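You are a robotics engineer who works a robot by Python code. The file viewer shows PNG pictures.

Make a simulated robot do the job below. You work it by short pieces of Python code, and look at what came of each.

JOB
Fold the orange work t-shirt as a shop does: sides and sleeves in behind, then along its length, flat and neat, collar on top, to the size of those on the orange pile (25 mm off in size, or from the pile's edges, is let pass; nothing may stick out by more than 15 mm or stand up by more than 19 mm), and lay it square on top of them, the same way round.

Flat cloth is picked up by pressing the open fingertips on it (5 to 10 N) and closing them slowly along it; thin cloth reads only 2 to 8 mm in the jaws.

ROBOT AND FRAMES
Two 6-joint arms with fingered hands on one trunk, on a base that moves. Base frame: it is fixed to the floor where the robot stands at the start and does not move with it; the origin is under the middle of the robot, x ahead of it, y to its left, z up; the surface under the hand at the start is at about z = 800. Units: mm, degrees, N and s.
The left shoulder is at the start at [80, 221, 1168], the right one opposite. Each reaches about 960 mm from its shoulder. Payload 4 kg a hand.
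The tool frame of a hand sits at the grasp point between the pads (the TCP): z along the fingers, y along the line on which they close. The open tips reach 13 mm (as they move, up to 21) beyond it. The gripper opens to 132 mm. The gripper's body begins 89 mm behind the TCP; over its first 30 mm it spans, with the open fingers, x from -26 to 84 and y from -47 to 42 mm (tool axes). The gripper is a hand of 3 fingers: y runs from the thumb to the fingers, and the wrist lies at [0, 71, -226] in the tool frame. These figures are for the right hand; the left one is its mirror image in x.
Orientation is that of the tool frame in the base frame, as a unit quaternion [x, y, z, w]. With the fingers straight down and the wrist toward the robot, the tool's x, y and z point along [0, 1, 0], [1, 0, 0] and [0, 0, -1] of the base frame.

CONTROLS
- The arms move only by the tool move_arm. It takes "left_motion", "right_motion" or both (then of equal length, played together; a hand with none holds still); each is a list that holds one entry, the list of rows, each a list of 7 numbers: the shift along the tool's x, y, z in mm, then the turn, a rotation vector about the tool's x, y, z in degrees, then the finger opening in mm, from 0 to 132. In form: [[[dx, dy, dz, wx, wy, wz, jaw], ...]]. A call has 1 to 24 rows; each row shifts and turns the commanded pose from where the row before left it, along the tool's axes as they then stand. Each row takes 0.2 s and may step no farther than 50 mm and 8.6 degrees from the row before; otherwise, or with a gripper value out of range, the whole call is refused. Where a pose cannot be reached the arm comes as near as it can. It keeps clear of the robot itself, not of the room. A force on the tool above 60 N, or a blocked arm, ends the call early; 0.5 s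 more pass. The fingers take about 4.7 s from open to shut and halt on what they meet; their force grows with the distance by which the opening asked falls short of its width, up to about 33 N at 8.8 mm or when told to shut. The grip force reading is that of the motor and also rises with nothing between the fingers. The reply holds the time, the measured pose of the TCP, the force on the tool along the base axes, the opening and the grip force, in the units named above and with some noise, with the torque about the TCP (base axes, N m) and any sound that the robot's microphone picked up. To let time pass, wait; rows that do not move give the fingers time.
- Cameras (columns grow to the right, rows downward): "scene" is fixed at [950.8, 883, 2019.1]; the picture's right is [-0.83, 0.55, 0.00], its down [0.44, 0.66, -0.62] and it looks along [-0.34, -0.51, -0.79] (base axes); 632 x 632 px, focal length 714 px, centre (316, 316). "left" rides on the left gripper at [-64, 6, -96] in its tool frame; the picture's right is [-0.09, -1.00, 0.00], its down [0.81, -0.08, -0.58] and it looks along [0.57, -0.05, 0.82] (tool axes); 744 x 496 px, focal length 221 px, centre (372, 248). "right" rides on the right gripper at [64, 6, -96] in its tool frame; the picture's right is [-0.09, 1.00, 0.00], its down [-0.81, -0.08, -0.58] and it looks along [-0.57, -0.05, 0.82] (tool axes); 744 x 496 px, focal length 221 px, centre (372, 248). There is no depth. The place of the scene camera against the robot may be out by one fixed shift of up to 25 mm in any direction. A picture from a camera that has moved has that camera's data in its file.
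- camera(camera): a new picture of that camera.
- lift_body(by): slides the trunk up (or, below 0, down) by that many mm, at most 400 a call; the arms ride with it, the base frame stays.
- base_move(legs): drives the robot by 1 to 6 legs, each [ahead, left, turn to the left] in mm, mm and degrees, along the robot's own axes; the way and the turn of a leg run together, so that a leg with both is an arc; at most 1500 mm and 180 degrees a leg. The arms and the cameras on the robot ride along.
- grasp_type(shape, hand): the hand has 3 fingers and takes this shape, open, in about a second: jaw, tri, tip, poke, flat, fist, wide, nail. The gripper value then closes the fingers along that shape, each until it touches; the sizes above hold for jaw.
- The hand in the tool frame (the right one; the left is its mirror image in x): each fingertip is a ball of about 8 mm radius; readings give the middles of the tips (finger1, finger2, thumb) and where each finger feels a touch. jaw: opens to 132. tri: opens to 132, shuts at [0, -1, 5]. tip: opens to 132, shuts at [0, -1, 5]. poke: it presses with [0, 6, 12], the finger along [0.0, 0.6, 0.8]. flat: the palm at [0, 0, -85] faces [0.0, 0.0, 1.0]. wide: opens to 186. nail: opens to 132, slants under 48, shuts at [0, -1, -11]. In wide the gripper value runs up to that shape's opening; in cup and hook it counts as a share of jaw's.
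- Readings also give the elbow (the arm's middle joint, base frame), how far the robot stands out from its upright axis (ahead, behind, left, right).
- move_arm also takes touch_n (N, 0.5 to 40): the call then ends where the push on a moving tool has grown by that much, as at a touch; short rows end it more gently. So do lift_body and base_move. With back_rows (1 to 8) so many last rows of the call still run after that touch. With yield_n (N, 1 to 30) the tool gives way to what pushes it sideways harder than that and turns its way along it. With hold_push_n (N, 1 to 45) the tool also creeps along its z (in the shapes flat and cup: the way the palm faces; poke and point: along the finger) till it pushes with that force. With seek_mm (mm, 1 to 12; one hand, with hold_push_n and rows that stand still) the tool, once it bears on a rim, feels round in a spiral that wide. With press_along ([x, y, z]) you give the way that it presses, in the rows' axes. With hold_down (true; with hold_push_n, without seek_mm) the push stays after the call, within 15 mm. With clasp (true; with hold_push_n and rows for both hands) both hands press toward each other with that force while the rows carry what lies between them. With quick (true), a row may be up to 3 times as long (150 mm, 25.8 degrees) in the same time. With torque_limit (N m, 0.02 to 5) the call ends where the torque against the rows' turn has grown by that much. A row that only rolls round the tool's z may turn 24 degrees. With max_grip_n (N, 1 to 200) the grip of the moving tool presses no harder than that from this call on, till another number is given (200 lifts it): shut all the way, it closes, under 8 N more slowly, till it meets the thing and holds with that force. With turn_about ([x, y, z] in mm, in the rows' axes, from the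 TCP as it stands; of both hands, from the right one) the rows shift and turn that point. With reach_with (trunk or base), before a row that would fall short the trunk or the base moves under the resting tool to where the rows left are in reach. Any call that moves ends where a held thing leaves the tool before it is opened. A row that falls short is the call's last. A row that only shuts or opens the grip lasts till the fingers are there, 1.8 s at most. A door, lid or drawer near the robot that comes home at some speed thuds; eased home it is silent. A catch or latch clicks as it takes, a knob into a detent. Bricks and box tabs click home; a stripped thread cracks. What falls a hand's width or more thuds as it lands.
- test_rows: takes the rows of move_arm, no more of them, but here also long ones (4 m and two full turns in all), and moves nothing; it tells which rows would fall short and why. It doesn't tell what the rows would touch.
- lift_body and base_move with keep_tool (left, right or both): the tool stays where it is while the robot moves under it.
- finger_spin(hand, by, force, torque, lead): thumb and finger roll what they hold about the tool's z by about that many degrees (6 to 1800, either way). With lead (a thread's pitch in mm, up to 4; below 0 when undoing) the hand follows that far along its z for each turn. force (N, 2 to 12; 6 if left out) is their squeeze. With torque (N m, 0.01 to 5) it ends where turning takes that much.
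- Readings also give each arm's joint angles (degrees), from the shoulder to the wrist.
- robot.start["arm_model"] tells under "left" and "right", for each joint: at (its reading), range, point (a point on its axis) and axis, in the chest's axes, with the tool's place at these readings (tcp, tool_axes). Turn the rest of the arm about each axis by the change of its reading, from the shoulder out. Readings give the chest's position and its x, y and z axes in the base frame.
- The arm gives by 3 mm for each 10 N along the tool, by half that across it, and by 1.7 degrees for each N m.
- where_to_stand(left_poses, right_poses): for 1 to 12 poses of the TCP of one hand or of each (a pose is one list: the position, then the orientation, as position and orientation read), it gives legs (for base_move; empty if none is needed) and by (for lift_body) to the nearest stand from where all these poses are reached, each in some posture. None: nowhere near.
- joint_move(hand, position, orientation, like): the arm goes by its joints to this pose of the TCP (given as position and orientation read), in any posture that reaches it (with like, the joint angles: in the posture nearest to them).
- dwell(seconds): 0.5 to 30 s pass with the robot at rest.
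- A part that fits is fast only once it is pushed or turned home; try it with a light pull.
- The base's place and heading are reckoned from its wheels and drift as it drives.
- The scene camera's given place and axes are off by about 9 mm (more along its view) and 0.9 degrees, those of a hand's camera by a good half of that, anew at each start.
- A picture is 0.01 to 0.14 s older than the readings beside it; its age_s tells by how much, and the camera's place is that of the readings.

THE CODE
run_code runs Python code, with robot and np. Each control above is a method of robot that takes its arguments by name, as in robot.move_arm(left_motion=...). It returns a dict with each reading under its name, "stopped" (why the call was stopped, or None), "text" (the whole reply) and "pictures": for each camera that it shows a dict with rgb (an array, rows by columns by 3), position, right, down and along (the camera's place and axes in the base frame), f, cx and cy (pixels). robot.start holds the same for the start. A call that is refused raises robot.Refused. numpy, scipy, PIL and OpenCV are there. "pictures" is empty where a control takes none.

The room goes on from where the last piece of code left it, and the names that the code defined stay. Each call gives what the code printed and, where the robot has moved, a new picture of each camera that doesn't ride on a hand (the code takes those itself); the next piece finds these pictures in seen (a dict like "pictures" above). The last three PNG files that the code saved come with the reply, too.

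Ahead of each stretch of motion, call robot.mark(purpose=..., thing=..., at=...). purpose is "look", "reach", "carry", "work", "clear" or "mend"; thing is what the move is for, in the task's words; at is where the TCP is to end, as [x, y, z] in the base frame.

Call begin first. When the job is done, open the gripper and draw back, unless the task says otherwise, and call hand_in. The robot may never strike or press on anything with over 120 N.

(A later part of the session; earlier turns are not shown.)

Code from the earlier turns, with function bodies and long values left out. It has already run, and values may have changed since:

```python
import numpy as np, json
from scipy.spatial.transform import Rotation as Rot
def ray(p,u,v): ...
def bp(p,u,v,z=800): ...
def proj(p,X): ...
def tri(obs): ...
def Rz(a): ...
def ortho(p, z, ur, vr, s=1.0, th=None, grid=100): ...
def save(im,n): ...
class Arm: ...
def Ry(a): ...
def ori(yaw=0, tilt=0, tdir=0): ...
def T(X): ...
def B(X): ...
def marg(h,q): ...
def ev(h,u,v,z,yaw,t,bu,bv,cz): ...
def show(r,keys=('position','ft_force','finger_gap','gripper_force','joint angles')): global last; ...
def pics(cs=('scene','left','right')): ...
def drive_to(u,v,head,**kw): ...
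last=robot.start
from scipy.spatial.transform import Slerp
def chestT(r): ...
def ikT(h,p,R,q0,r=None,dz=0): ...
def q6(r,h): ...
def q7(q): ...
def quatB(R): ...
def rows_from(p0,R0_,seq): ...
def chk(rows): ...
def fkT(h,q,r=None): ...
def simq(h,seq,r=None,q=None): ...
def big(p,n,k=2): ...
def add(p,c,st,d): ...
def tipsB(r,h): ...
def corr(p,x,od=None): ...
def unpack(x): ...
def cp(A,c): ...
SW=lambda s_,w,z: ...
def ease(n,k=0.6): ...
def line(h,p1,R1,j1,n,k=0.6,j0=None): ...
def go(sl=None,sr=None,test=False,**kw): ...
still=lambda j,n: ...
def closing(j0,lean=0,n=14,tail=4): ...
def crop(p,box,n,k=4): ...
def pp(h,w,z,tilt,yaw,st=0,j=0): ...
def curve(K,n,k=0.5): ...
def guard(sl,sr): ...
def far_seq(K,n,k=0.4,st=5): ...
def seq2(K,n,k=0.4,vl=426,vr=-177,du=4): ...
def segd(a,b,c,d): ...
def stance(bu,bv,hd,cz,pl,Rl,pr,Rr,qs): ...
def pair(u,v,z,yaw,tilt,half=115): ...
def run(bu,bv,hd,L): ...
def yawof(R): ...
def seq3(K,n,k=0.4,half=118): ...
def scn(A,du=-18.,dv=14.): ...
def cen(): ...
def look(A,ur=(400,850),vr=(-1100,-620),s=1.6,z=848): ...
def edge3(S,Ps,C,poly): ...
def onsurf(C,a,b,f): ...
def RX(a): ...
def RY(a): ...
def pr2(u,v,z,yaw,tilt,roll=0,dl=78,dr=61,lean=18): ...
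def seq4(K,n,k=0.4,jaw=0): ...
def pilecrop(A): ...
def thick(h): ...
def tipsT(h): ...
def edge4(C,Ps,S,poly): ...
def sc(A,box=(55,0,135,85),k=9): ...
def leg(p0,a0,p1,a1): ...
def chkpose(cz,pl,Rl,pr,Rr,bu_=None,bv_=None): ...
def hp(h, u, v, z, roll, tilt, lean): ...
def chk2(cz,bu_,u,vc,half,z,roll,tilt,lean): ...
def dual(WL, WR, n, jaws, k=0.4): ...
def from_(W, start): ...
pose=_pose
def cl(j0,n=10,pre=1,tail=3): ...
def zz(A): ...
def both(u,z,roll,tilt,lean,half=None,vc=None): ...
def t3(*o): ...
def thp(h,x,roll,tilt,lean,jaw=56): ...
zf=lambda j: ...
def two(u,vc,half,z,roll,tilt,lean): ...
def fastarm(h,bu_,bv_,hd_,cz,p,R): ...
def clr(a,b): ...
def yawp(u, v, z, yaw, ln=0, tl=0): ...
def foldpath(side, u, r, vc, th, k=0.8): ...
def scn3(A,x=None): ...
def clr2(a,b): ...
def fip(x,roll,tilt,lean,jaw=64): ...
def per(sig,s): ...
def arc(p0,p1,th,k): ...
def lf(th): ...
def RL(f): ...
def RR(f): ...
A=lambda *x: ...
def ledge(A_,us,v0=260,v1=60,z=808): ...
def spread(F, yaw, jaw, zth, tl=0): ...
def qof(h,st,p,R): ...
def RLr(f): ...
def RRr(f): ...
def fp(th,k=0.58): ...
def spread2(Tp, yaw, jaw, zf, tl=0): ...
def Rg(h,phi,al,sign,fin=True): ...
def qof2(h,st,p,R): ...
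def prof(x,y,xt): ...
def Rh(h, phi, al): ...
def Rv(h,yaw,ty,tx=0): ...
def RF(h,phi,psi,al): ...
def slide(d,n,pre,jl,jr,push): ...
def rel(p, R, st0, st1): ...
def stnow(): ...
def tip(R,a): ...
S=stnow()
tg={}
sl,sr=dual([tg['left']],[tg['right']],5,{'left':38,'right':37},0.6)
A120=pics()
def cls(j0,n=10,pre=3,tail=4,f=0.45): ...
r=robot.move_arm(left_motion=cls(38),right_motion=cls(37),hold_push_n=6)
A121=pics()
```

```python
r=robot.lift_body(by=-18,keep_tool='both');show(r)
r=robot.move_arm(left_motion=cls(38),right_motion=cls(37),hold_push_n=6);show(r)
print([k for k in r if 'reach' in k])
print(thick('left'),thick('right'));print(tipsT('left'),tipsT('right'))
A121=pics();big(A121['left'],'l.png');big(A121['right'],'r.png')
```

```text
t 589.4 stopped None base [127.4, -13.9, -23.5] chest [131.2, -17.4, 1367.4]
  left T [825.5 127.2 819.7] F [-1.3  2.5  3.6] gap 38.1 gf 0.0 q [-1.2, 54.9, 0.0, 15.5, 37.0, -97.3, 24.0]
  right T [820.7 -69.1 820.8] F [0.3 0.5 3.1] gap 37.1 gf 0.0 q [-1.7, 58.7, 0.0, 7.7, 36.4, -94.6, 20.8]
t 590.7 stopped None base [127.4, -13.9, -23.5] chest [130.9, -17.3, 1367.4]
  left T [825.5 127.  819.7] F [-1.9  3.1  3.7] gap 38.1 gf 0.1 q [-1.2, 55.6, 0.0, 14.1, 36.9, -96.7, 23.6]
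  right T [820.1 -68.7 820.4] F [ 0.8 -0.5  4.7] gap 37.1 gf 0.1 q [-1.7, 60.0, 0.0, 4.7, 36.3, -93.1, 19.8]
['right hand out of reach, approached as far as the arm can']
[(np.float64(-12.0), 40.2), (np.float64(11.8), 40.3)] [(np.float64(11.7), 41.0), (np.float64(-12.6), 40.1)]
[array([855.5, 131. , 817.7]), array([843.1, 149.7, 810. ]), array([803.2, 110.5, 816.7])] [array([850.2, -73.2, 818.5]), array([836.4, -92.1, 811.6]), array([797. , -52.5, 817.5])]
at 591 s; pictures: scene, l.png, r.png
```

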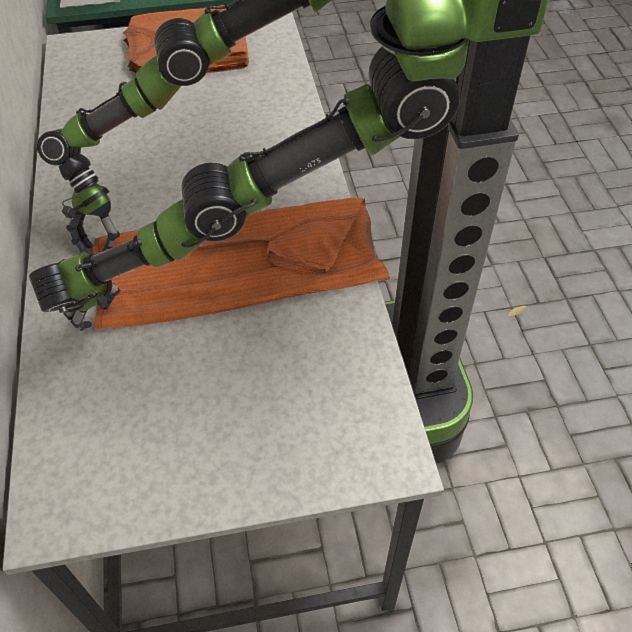

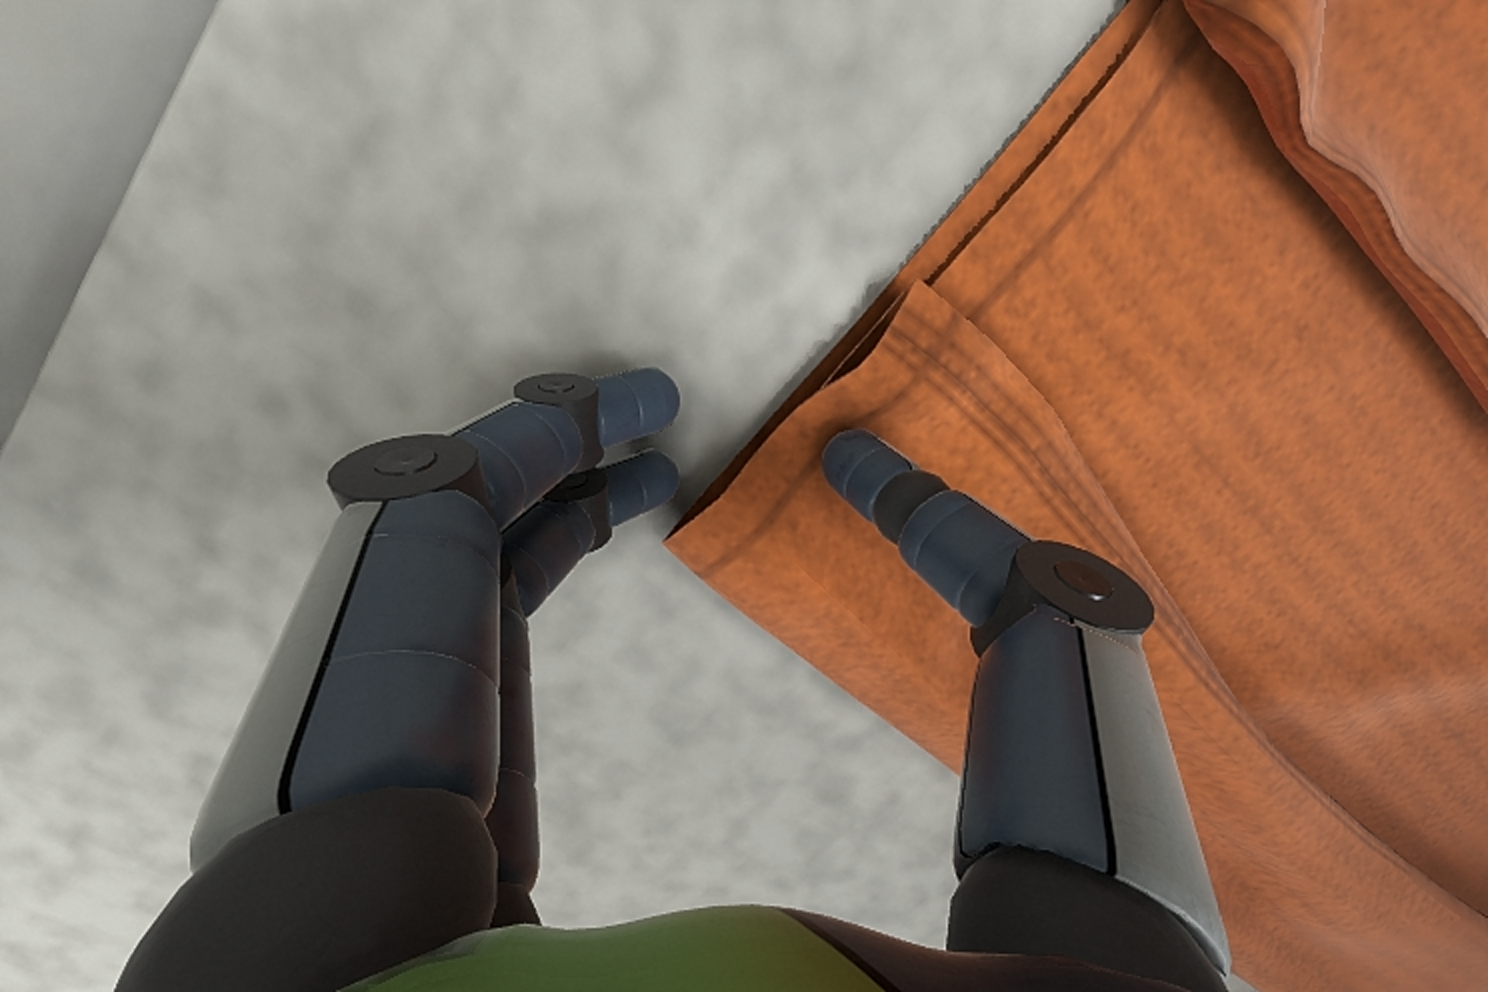

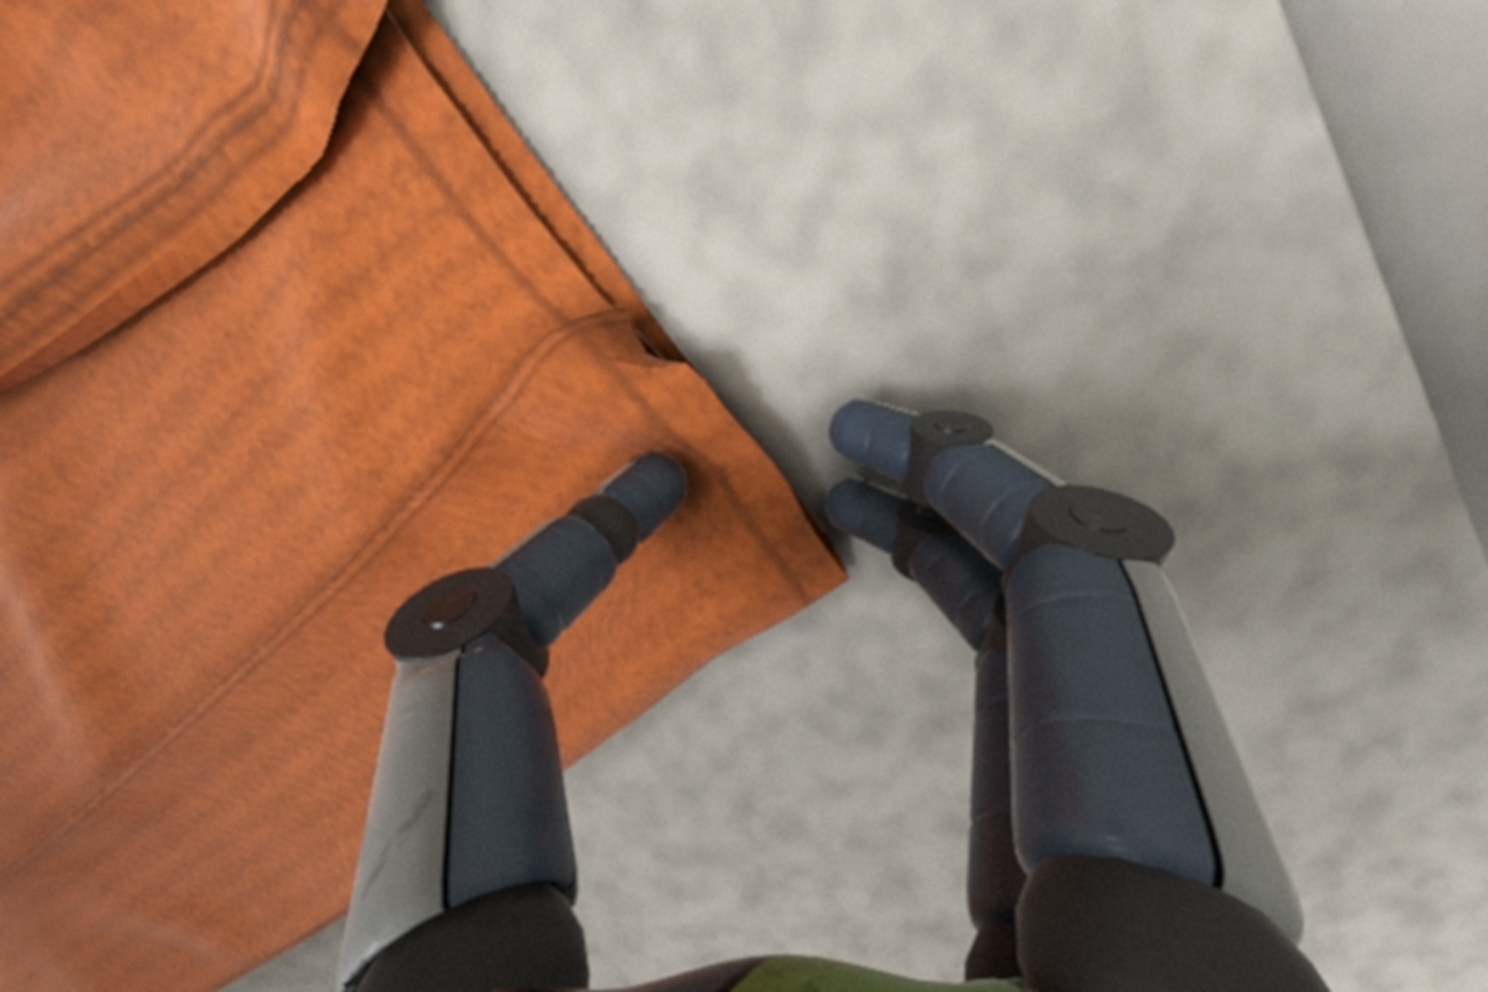

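```python
a={}
for h,j0 in(('left',38),('right',37)):
    R=pose(last,h)[1];d=-R[:,1]*A(1,1,0);d=d/np.linalg.norm(d)*17+A(0,0,-4.0)
    js=np.linspace(j0,0,11)[1:]
    a[h+'_motion']=[[[*map(float,R.T@d/10),0,0,0,float(j)] for j in js]+[[0,0,0,0,0,0,0]]*5]
t=robot.test_rows(**a)['text'];print(t[:300])
r=robot.move_arm(**a);show(r)
print([k for k in r if 'reach' in k])
print(thick('left'),thick('right'));print(tipsT('left'),tipsT('right'))
A121=pics();big(A121['left'],'l.png');big(A121['right'],'r.png')
```

```text
every row is in reach
left fingertips at the last pose, as now bent (base frame): [[818.0, -215.0, 814.0], [814.0, -193.0, 806.0], [762.0, -214.0, 813.0]]
right fingertips at the last pose, as now bent (base frame): [[742.0, -383.0, 814.0], [722.0, -395.0, 806.0], [701.0, -344.0, 813.0]]
t 594.0 stopped None base [127.4, -13.9, -23.5] chest [131.0, -17.3, 1366.8]
  left T [808.4 117.5 816.6] F [-0.2  3.5  3.5] gap 2.7 gf 33.0 q [-2.1, 45.3, 0.0, 34.0, 38.4, -103.9, 30.2]
  right T [804.1 -59.6 816.9] F [0.  0.  2.4] gap 8.5 gf 32.7 q [-2.6, 45.6, 0.0, 33.5, 38.0, -104.4, 29.4]
[]
[(np.float64(-11.9), -3.5), (np.float64(11.8), -2.5)] [(np.float64(11.2), -2.8), (np.float64(-11.5), -2.5)]
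[array([815.6, 108. , 818.7]), array([807. , 128.6, 809.5]), array([808. , 117.8, 817.6])] [array([813. , -52.3, 819.4]), array([802.9, -70.9, 810.9]), array([801.8, -59. , 817.2])]
at 594 s; pictures: scene, l.png, r.png
```

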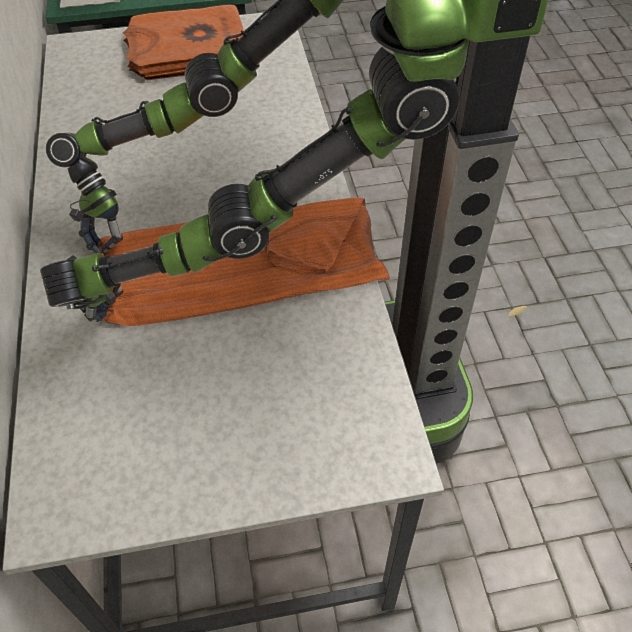

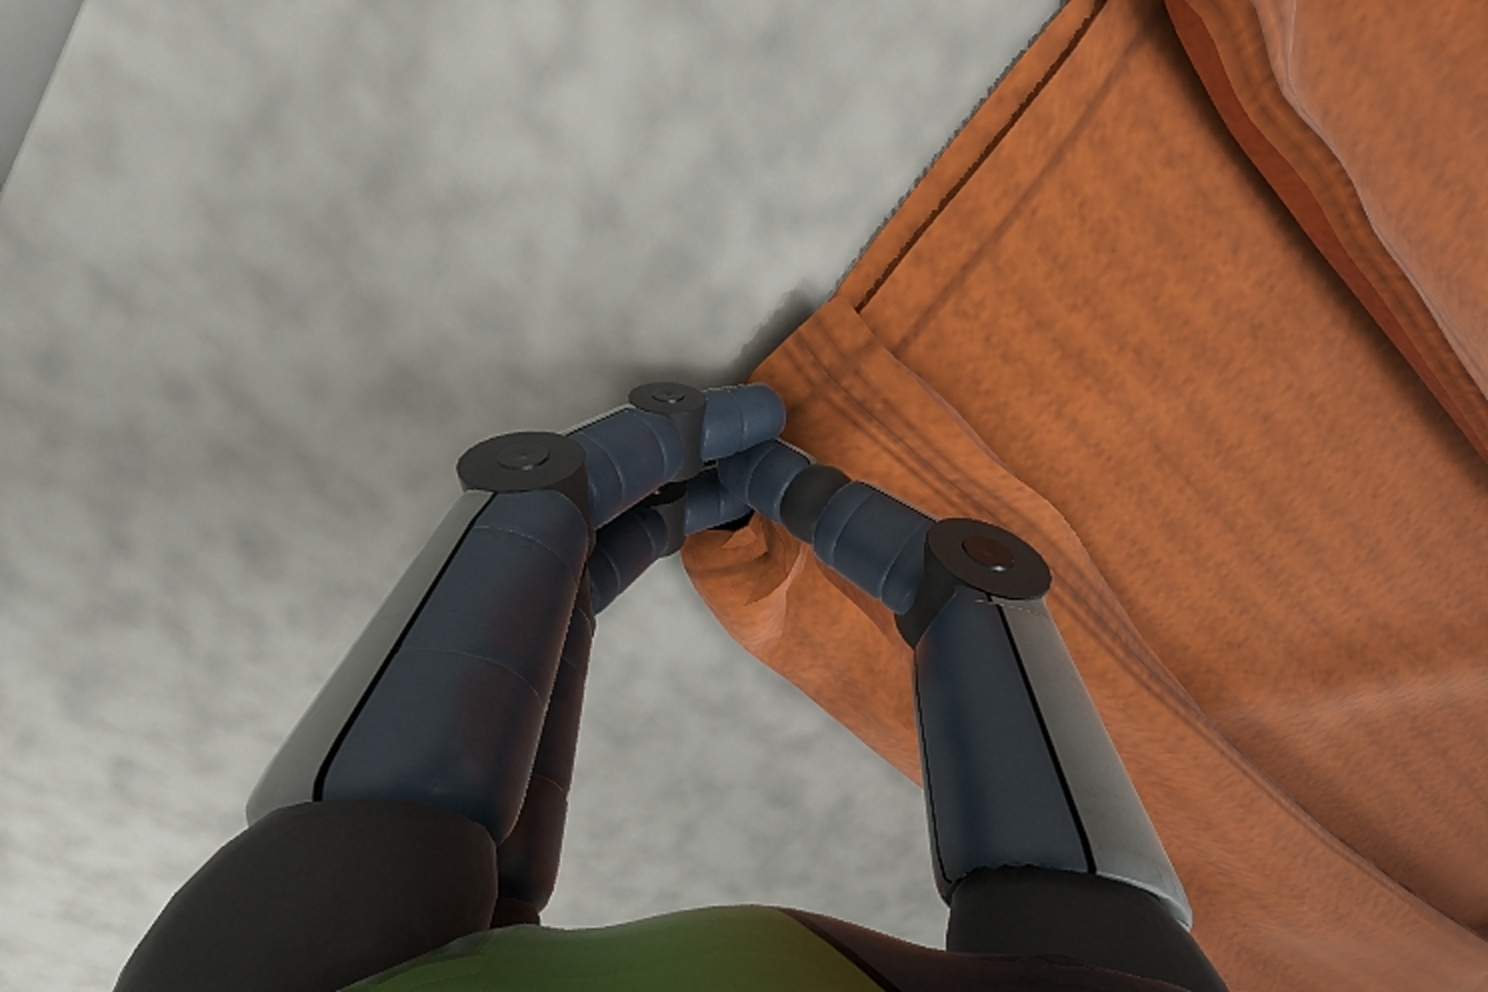

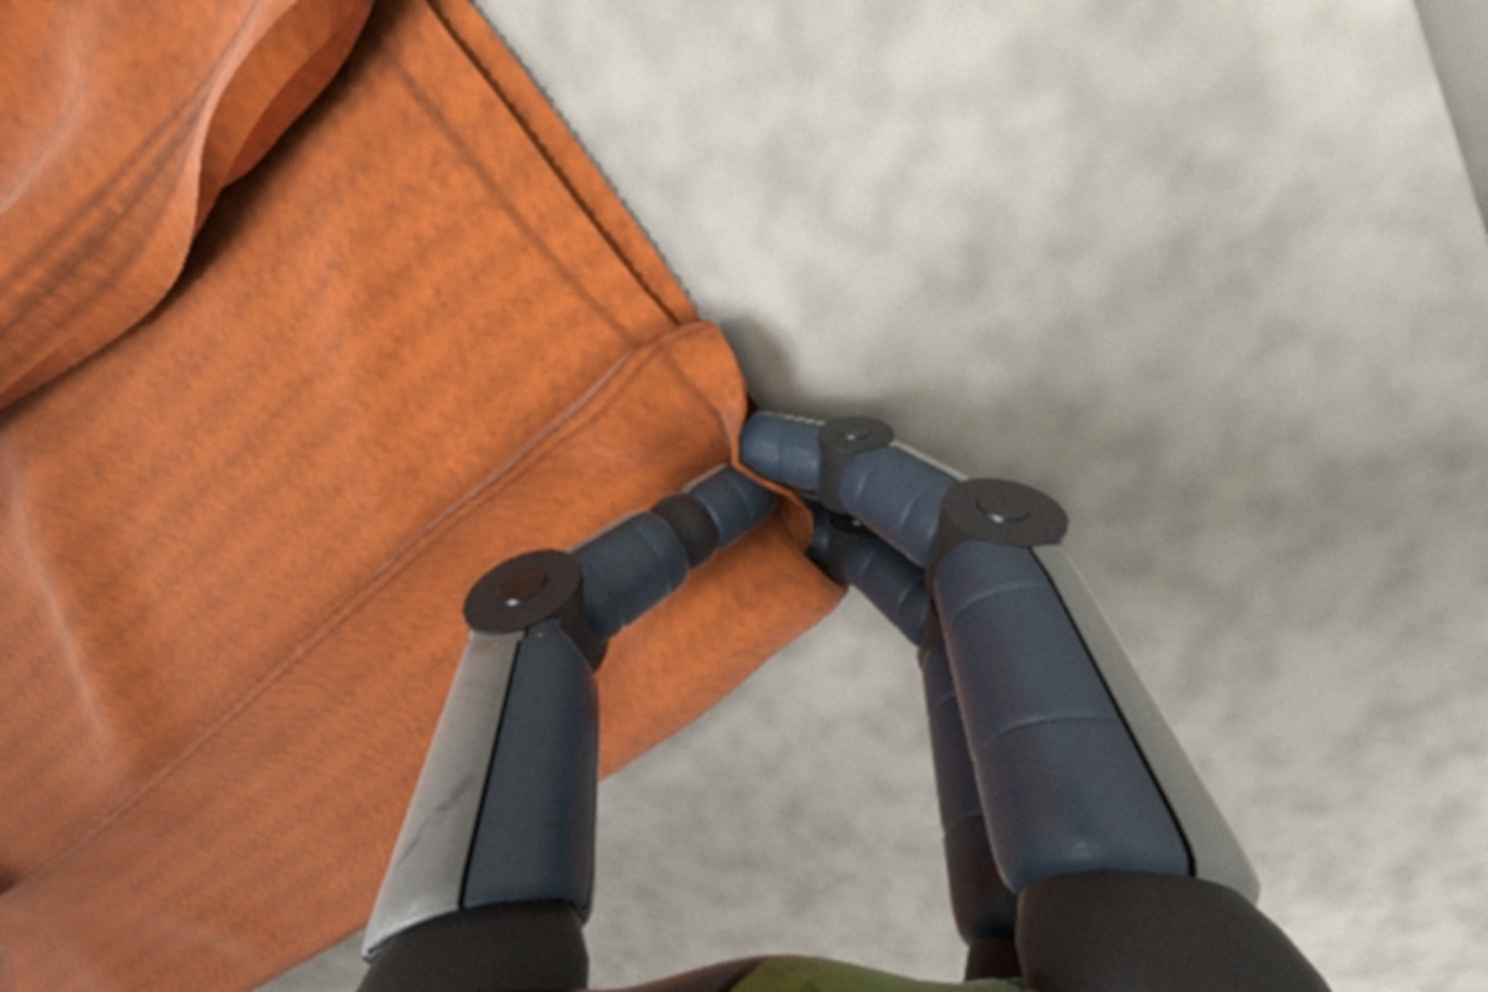

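```python
crop(A121['left'],(300,150,480,350),'l0.png',5)
pl,Rl=pose(last,'left');pr,Rr=pose(last,'right')
def tipv(R,a): return Rot.from_euler('y',-a,degrees=True).as_matrix()@R
sl,sr=dual([(pl+A(-3,0,35),tipv(Rl,7))],[(pr+A(-3,0,35),tipv(Rr,7))],6,0,0.5)
robot.mark(purpose='work',thing='hem of the t-shirt',at=[float(x) for x in B([187,110,825])])
if guard(sl,sr): go(sl,sr)
print(thick('left'),thick('right'))
A122=pics();big(A122['left'],'l.png');big(A122['right'],'r.png')
```

```text
t 595.8 stopped None base [127.4, -13.9, -23.5] chest [131.4, -17.6, 1366.8]
  left T [804.9 117.5 850.6] F [-0.5  2.1 -1.2] gap 0.0 gf 15.0 q [-2.2, 35.7, 0.0, 57.1, 39.5, -109.2, 34.9]
  right T [800.1 -59.2 850.6] F [-0.1  0.4 -0.9] gap 7.0 gf 33.4 q [-2.7, 35.7, 0.0, 57.1, 39.3, -109.8, 33.9]
[(np.float64(-11.9), -2.8), (np.float64(11.6), -2.6)] [(np.float64(12.0), -2.2), (np.float64(-11.5), -2.5)]
at 596 s; pictures: scene, l0.png, l.png, r.png
```

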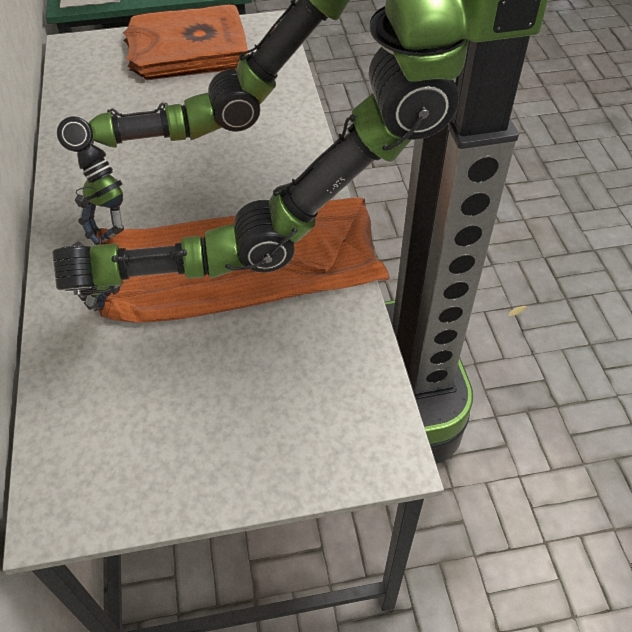

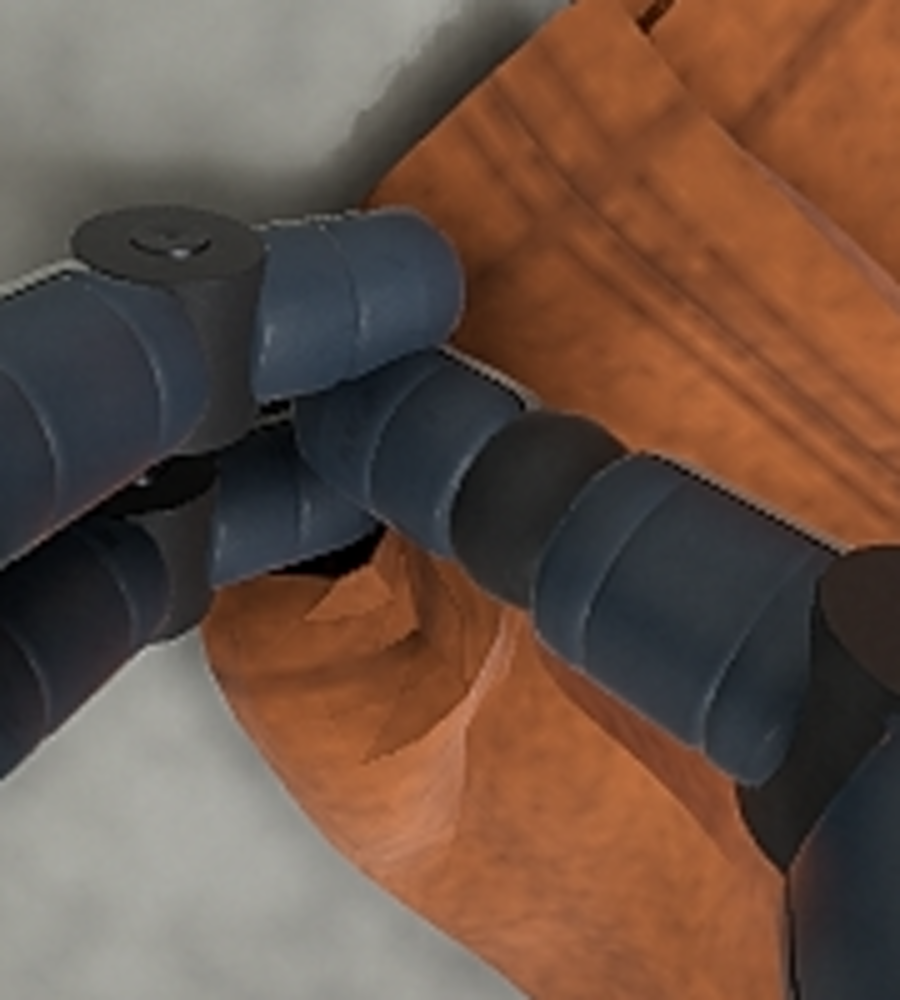

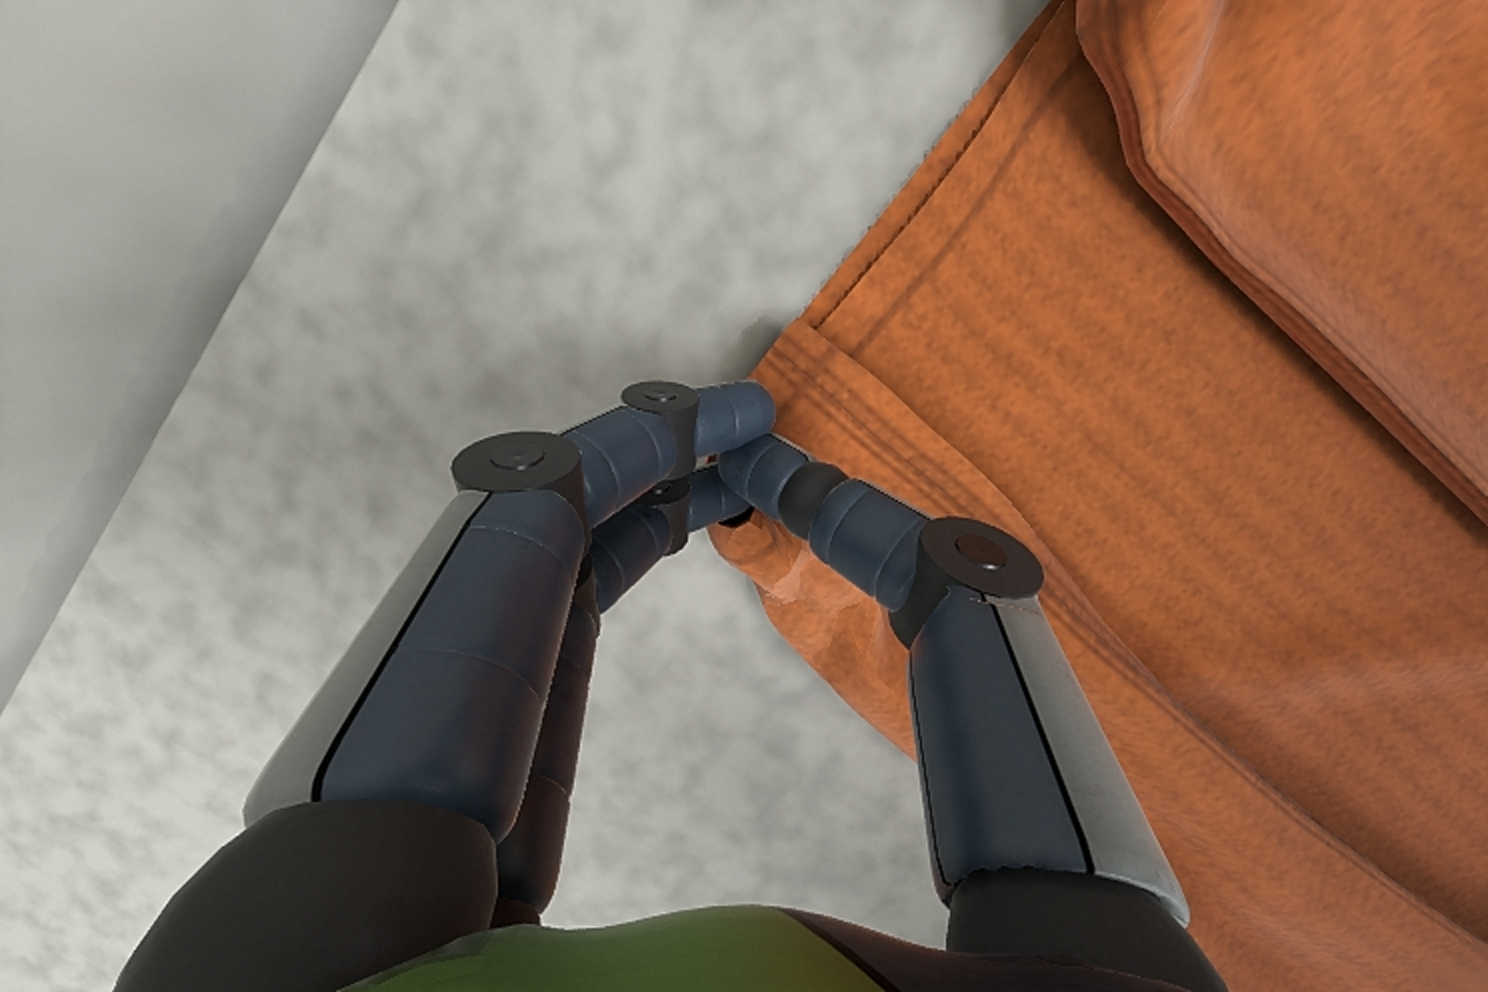

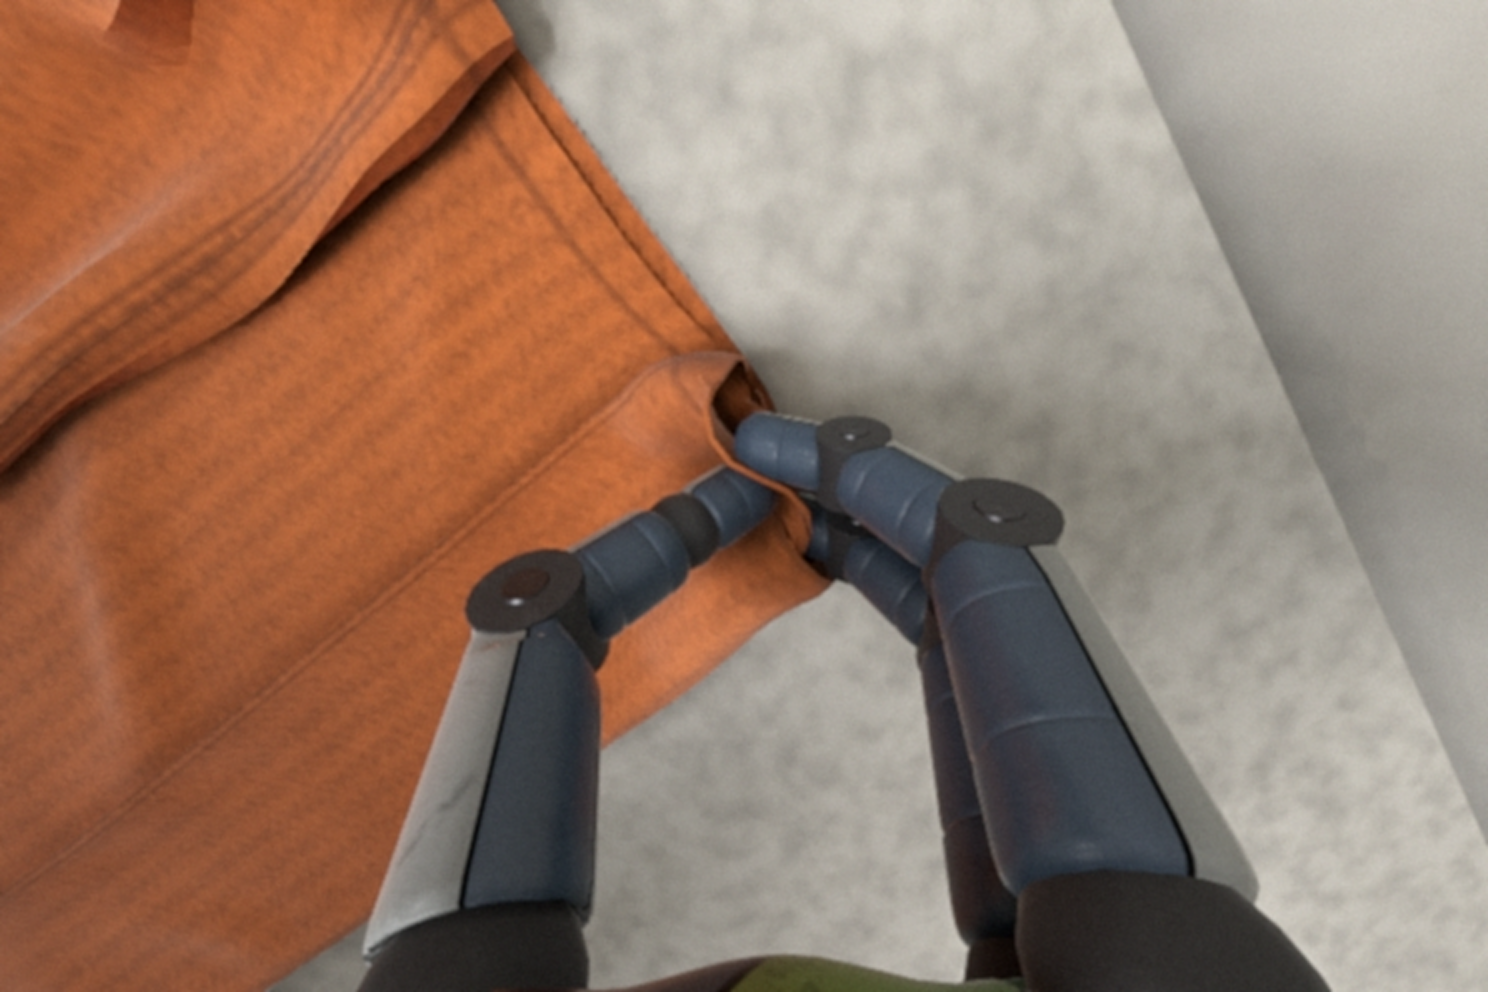

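```python
CL,CR=cp(A122,'left'),cp(A122,'right')
print('left flap inner corner',t3((CL,800/2,319/2),(CR,516/2,45/2)))
crop(A122['left'],(320,130,480,370),'l.png',5)
crop(A122['right'],(300,150,450,330),'r.png',6)
crop(A122['scene'],(60,210,170,335),'s.png',8)
```

```text
left flap inner corner (array([820.6,  78.4, 814.1]), [array([-1.3, -1.2]), array([-1.5,  1.4])])
at 596 s; pictures: l.png, r.png, s.png
```

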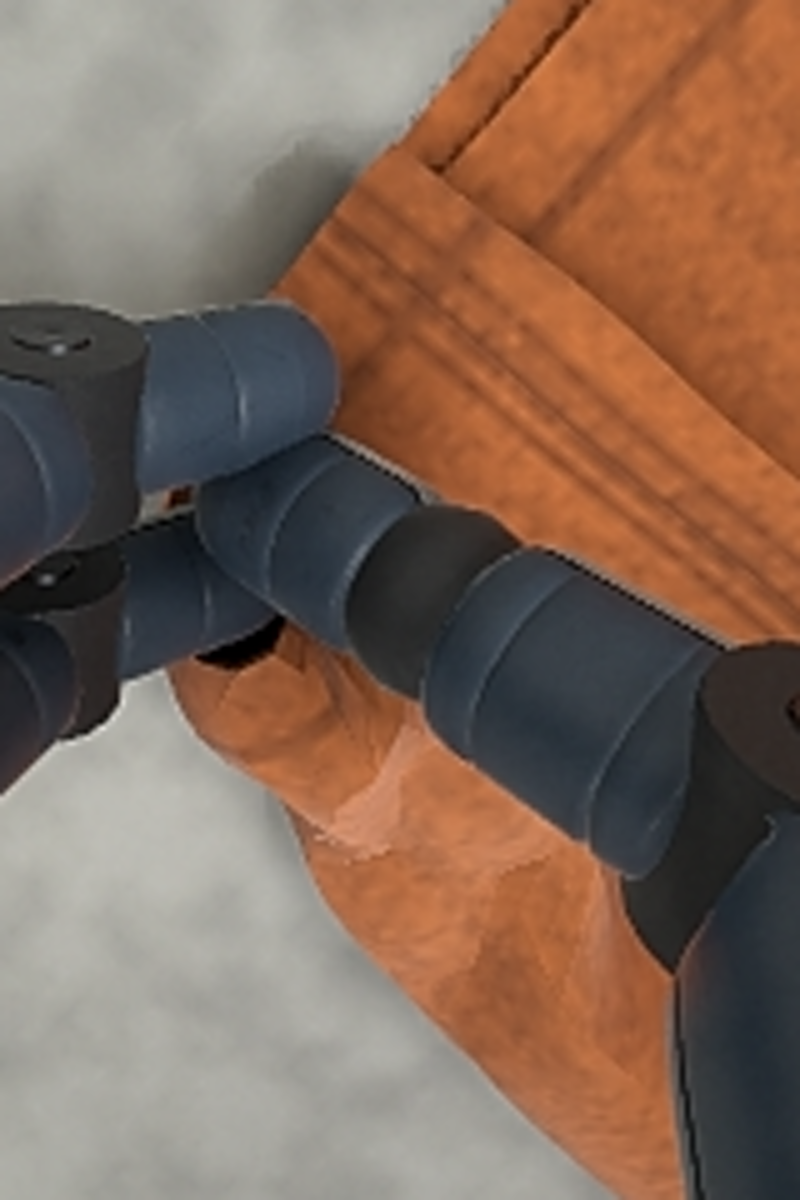

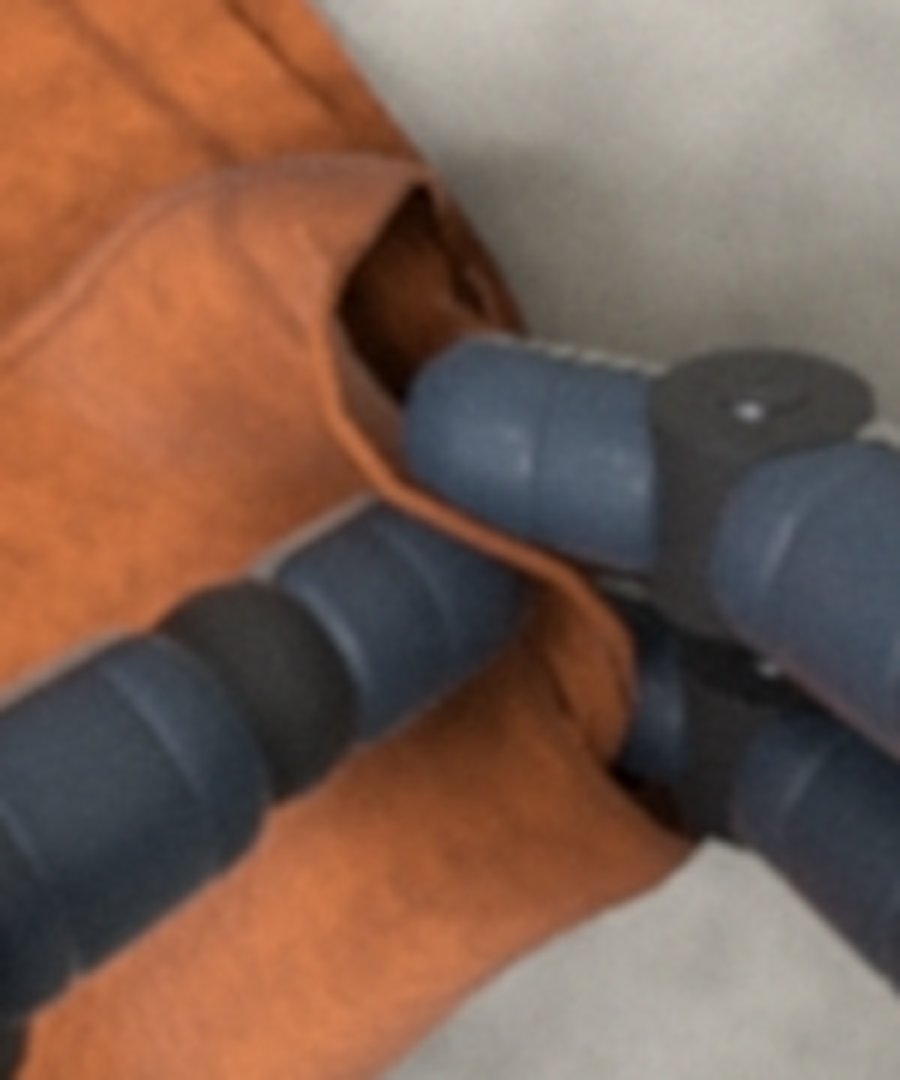

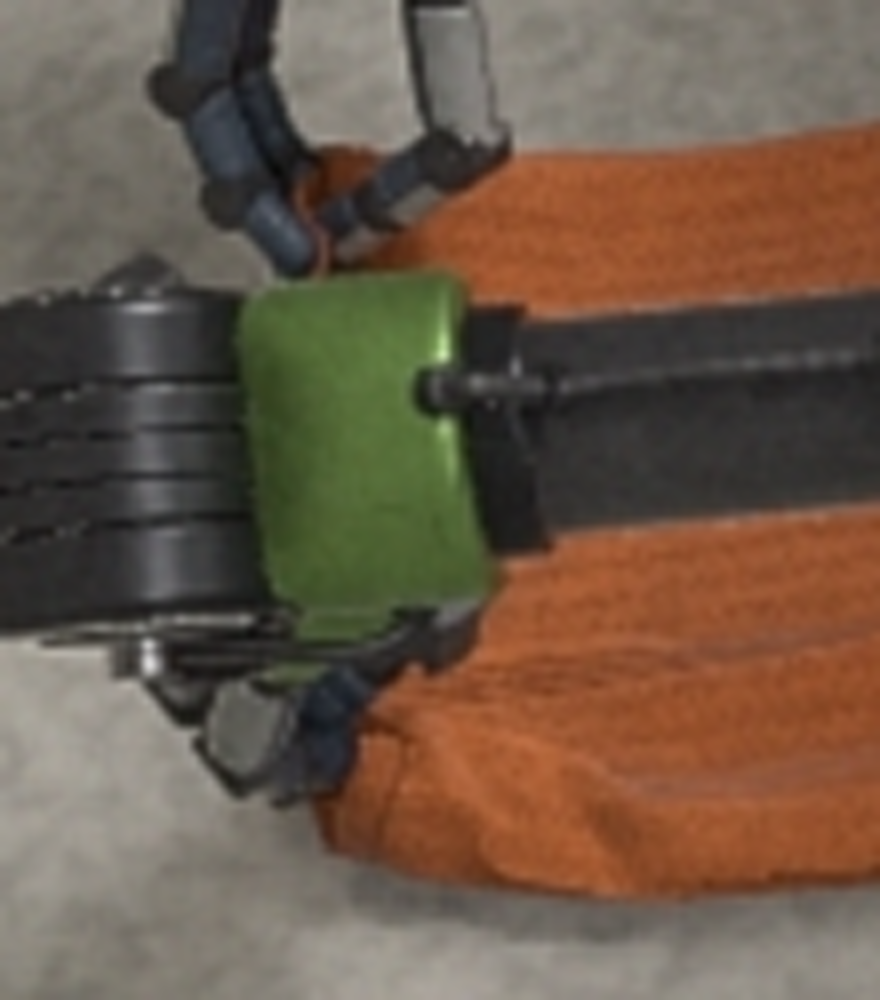

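```python
pl,Rl=pose(last,'left');pr,Rr=pose(last,'right');S=stnow()
Rr2=tipv(Rr,8)
def thpose(x,R,j): return (np.array(x,float)-R@A(0,-j/2-8.5,4.2),R)
RLs,RRs=Rv('left',78,12),Rv('right',78,12)
g=Slerp([0,1],Rot.from_matrix([Rr2,RRs]));gl=Slerp([0,1],Rot.from_matrix([Rl,RLs]))
a1=[(pr+A(1,0,-26)*f,Slerp([0,1],Rot.from_matrix([Rr,Rr2]))(f).as_matrix(),0.) for f in(.25,.6,.9,1)]
th0=a1[-1][0]+Rr2@A(0,-4,2);print(th0)
a2=[(*thpose((801,-56,822),Rr2,j),float(j)) for j in(8,14,20,26)]
a3=[(*thpose(x,Rr2,30),30.) for x in((808,-57,820.5),(817,-58,820.5),(826,-60,822),(828,-62,832),(822,-66,846))]
p3=a3[-1][0];a4=[(p3+(A(790,-98,875)-p3)*f+A(0,0,8*np.sin(np.pi*f)),g(f).as_matrix(),30+6*f) for f in ease(9,0.4)]
sr=a1+a2+a3+a4
fl=np.r_[np.zeros(3),ease(14,0.5),np.ones(5)]
sl=[(pl+(A(780,150,880)-pl)*f+A(0,0,10*np.sin(np.pi*f)),gl(f).as_matrix(),float(min(36,5.5*(i+1)))) for i,f in enumerate(fl)]
print(len(sl),len(sr),[qof('right',S,p,R)[0] for p,R,_ in sr[::2]],[qof('left',S,p,R)[0] for p,R,_ in sl[::3]])
robot.mark(purpose='mend',thing='hem of the t-shirt',at=[float(x) for x in B([780,150,880])])
if guard(sl,sr):
    go(sl,sr)
    A123=pics();big(A123['left'],'l.png');big(A123['right'],'r.png')
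    save(ortho(cp(A123,'left'),811,(680,860),(20,220),5,grid=20),'o.png')
```

```text
[798.7 -56.4 822.1]
22 22 [8, 12, 13, 14, 15, 17, 13, 12, 12, 14, 17] [7, 7, 8, 10, 14, 17, 17, 17]
t 600.7 stopped None base [127.4, -13.9, -23.5] chest [130.8, -17.3, 1366.8]
  left T [779.5 149.9 880.1] F [ 0.1 -0.3 -2.1] gap 34.6 gf 0.0 q [-2.2, 26.2, 0.0, 79.5, 41.5, -98.4, 85.2]
  right T [789.4 -98.4 875.3] F [ 0.5 -0.3 -0.4] gap 33.0 gf 0.0 q [-1.8, 28.6, 0.0, 74.8, 41.7, -97.8, 82.8]
at 601 s; pictures: scene, l.png, r.png, o.png
```

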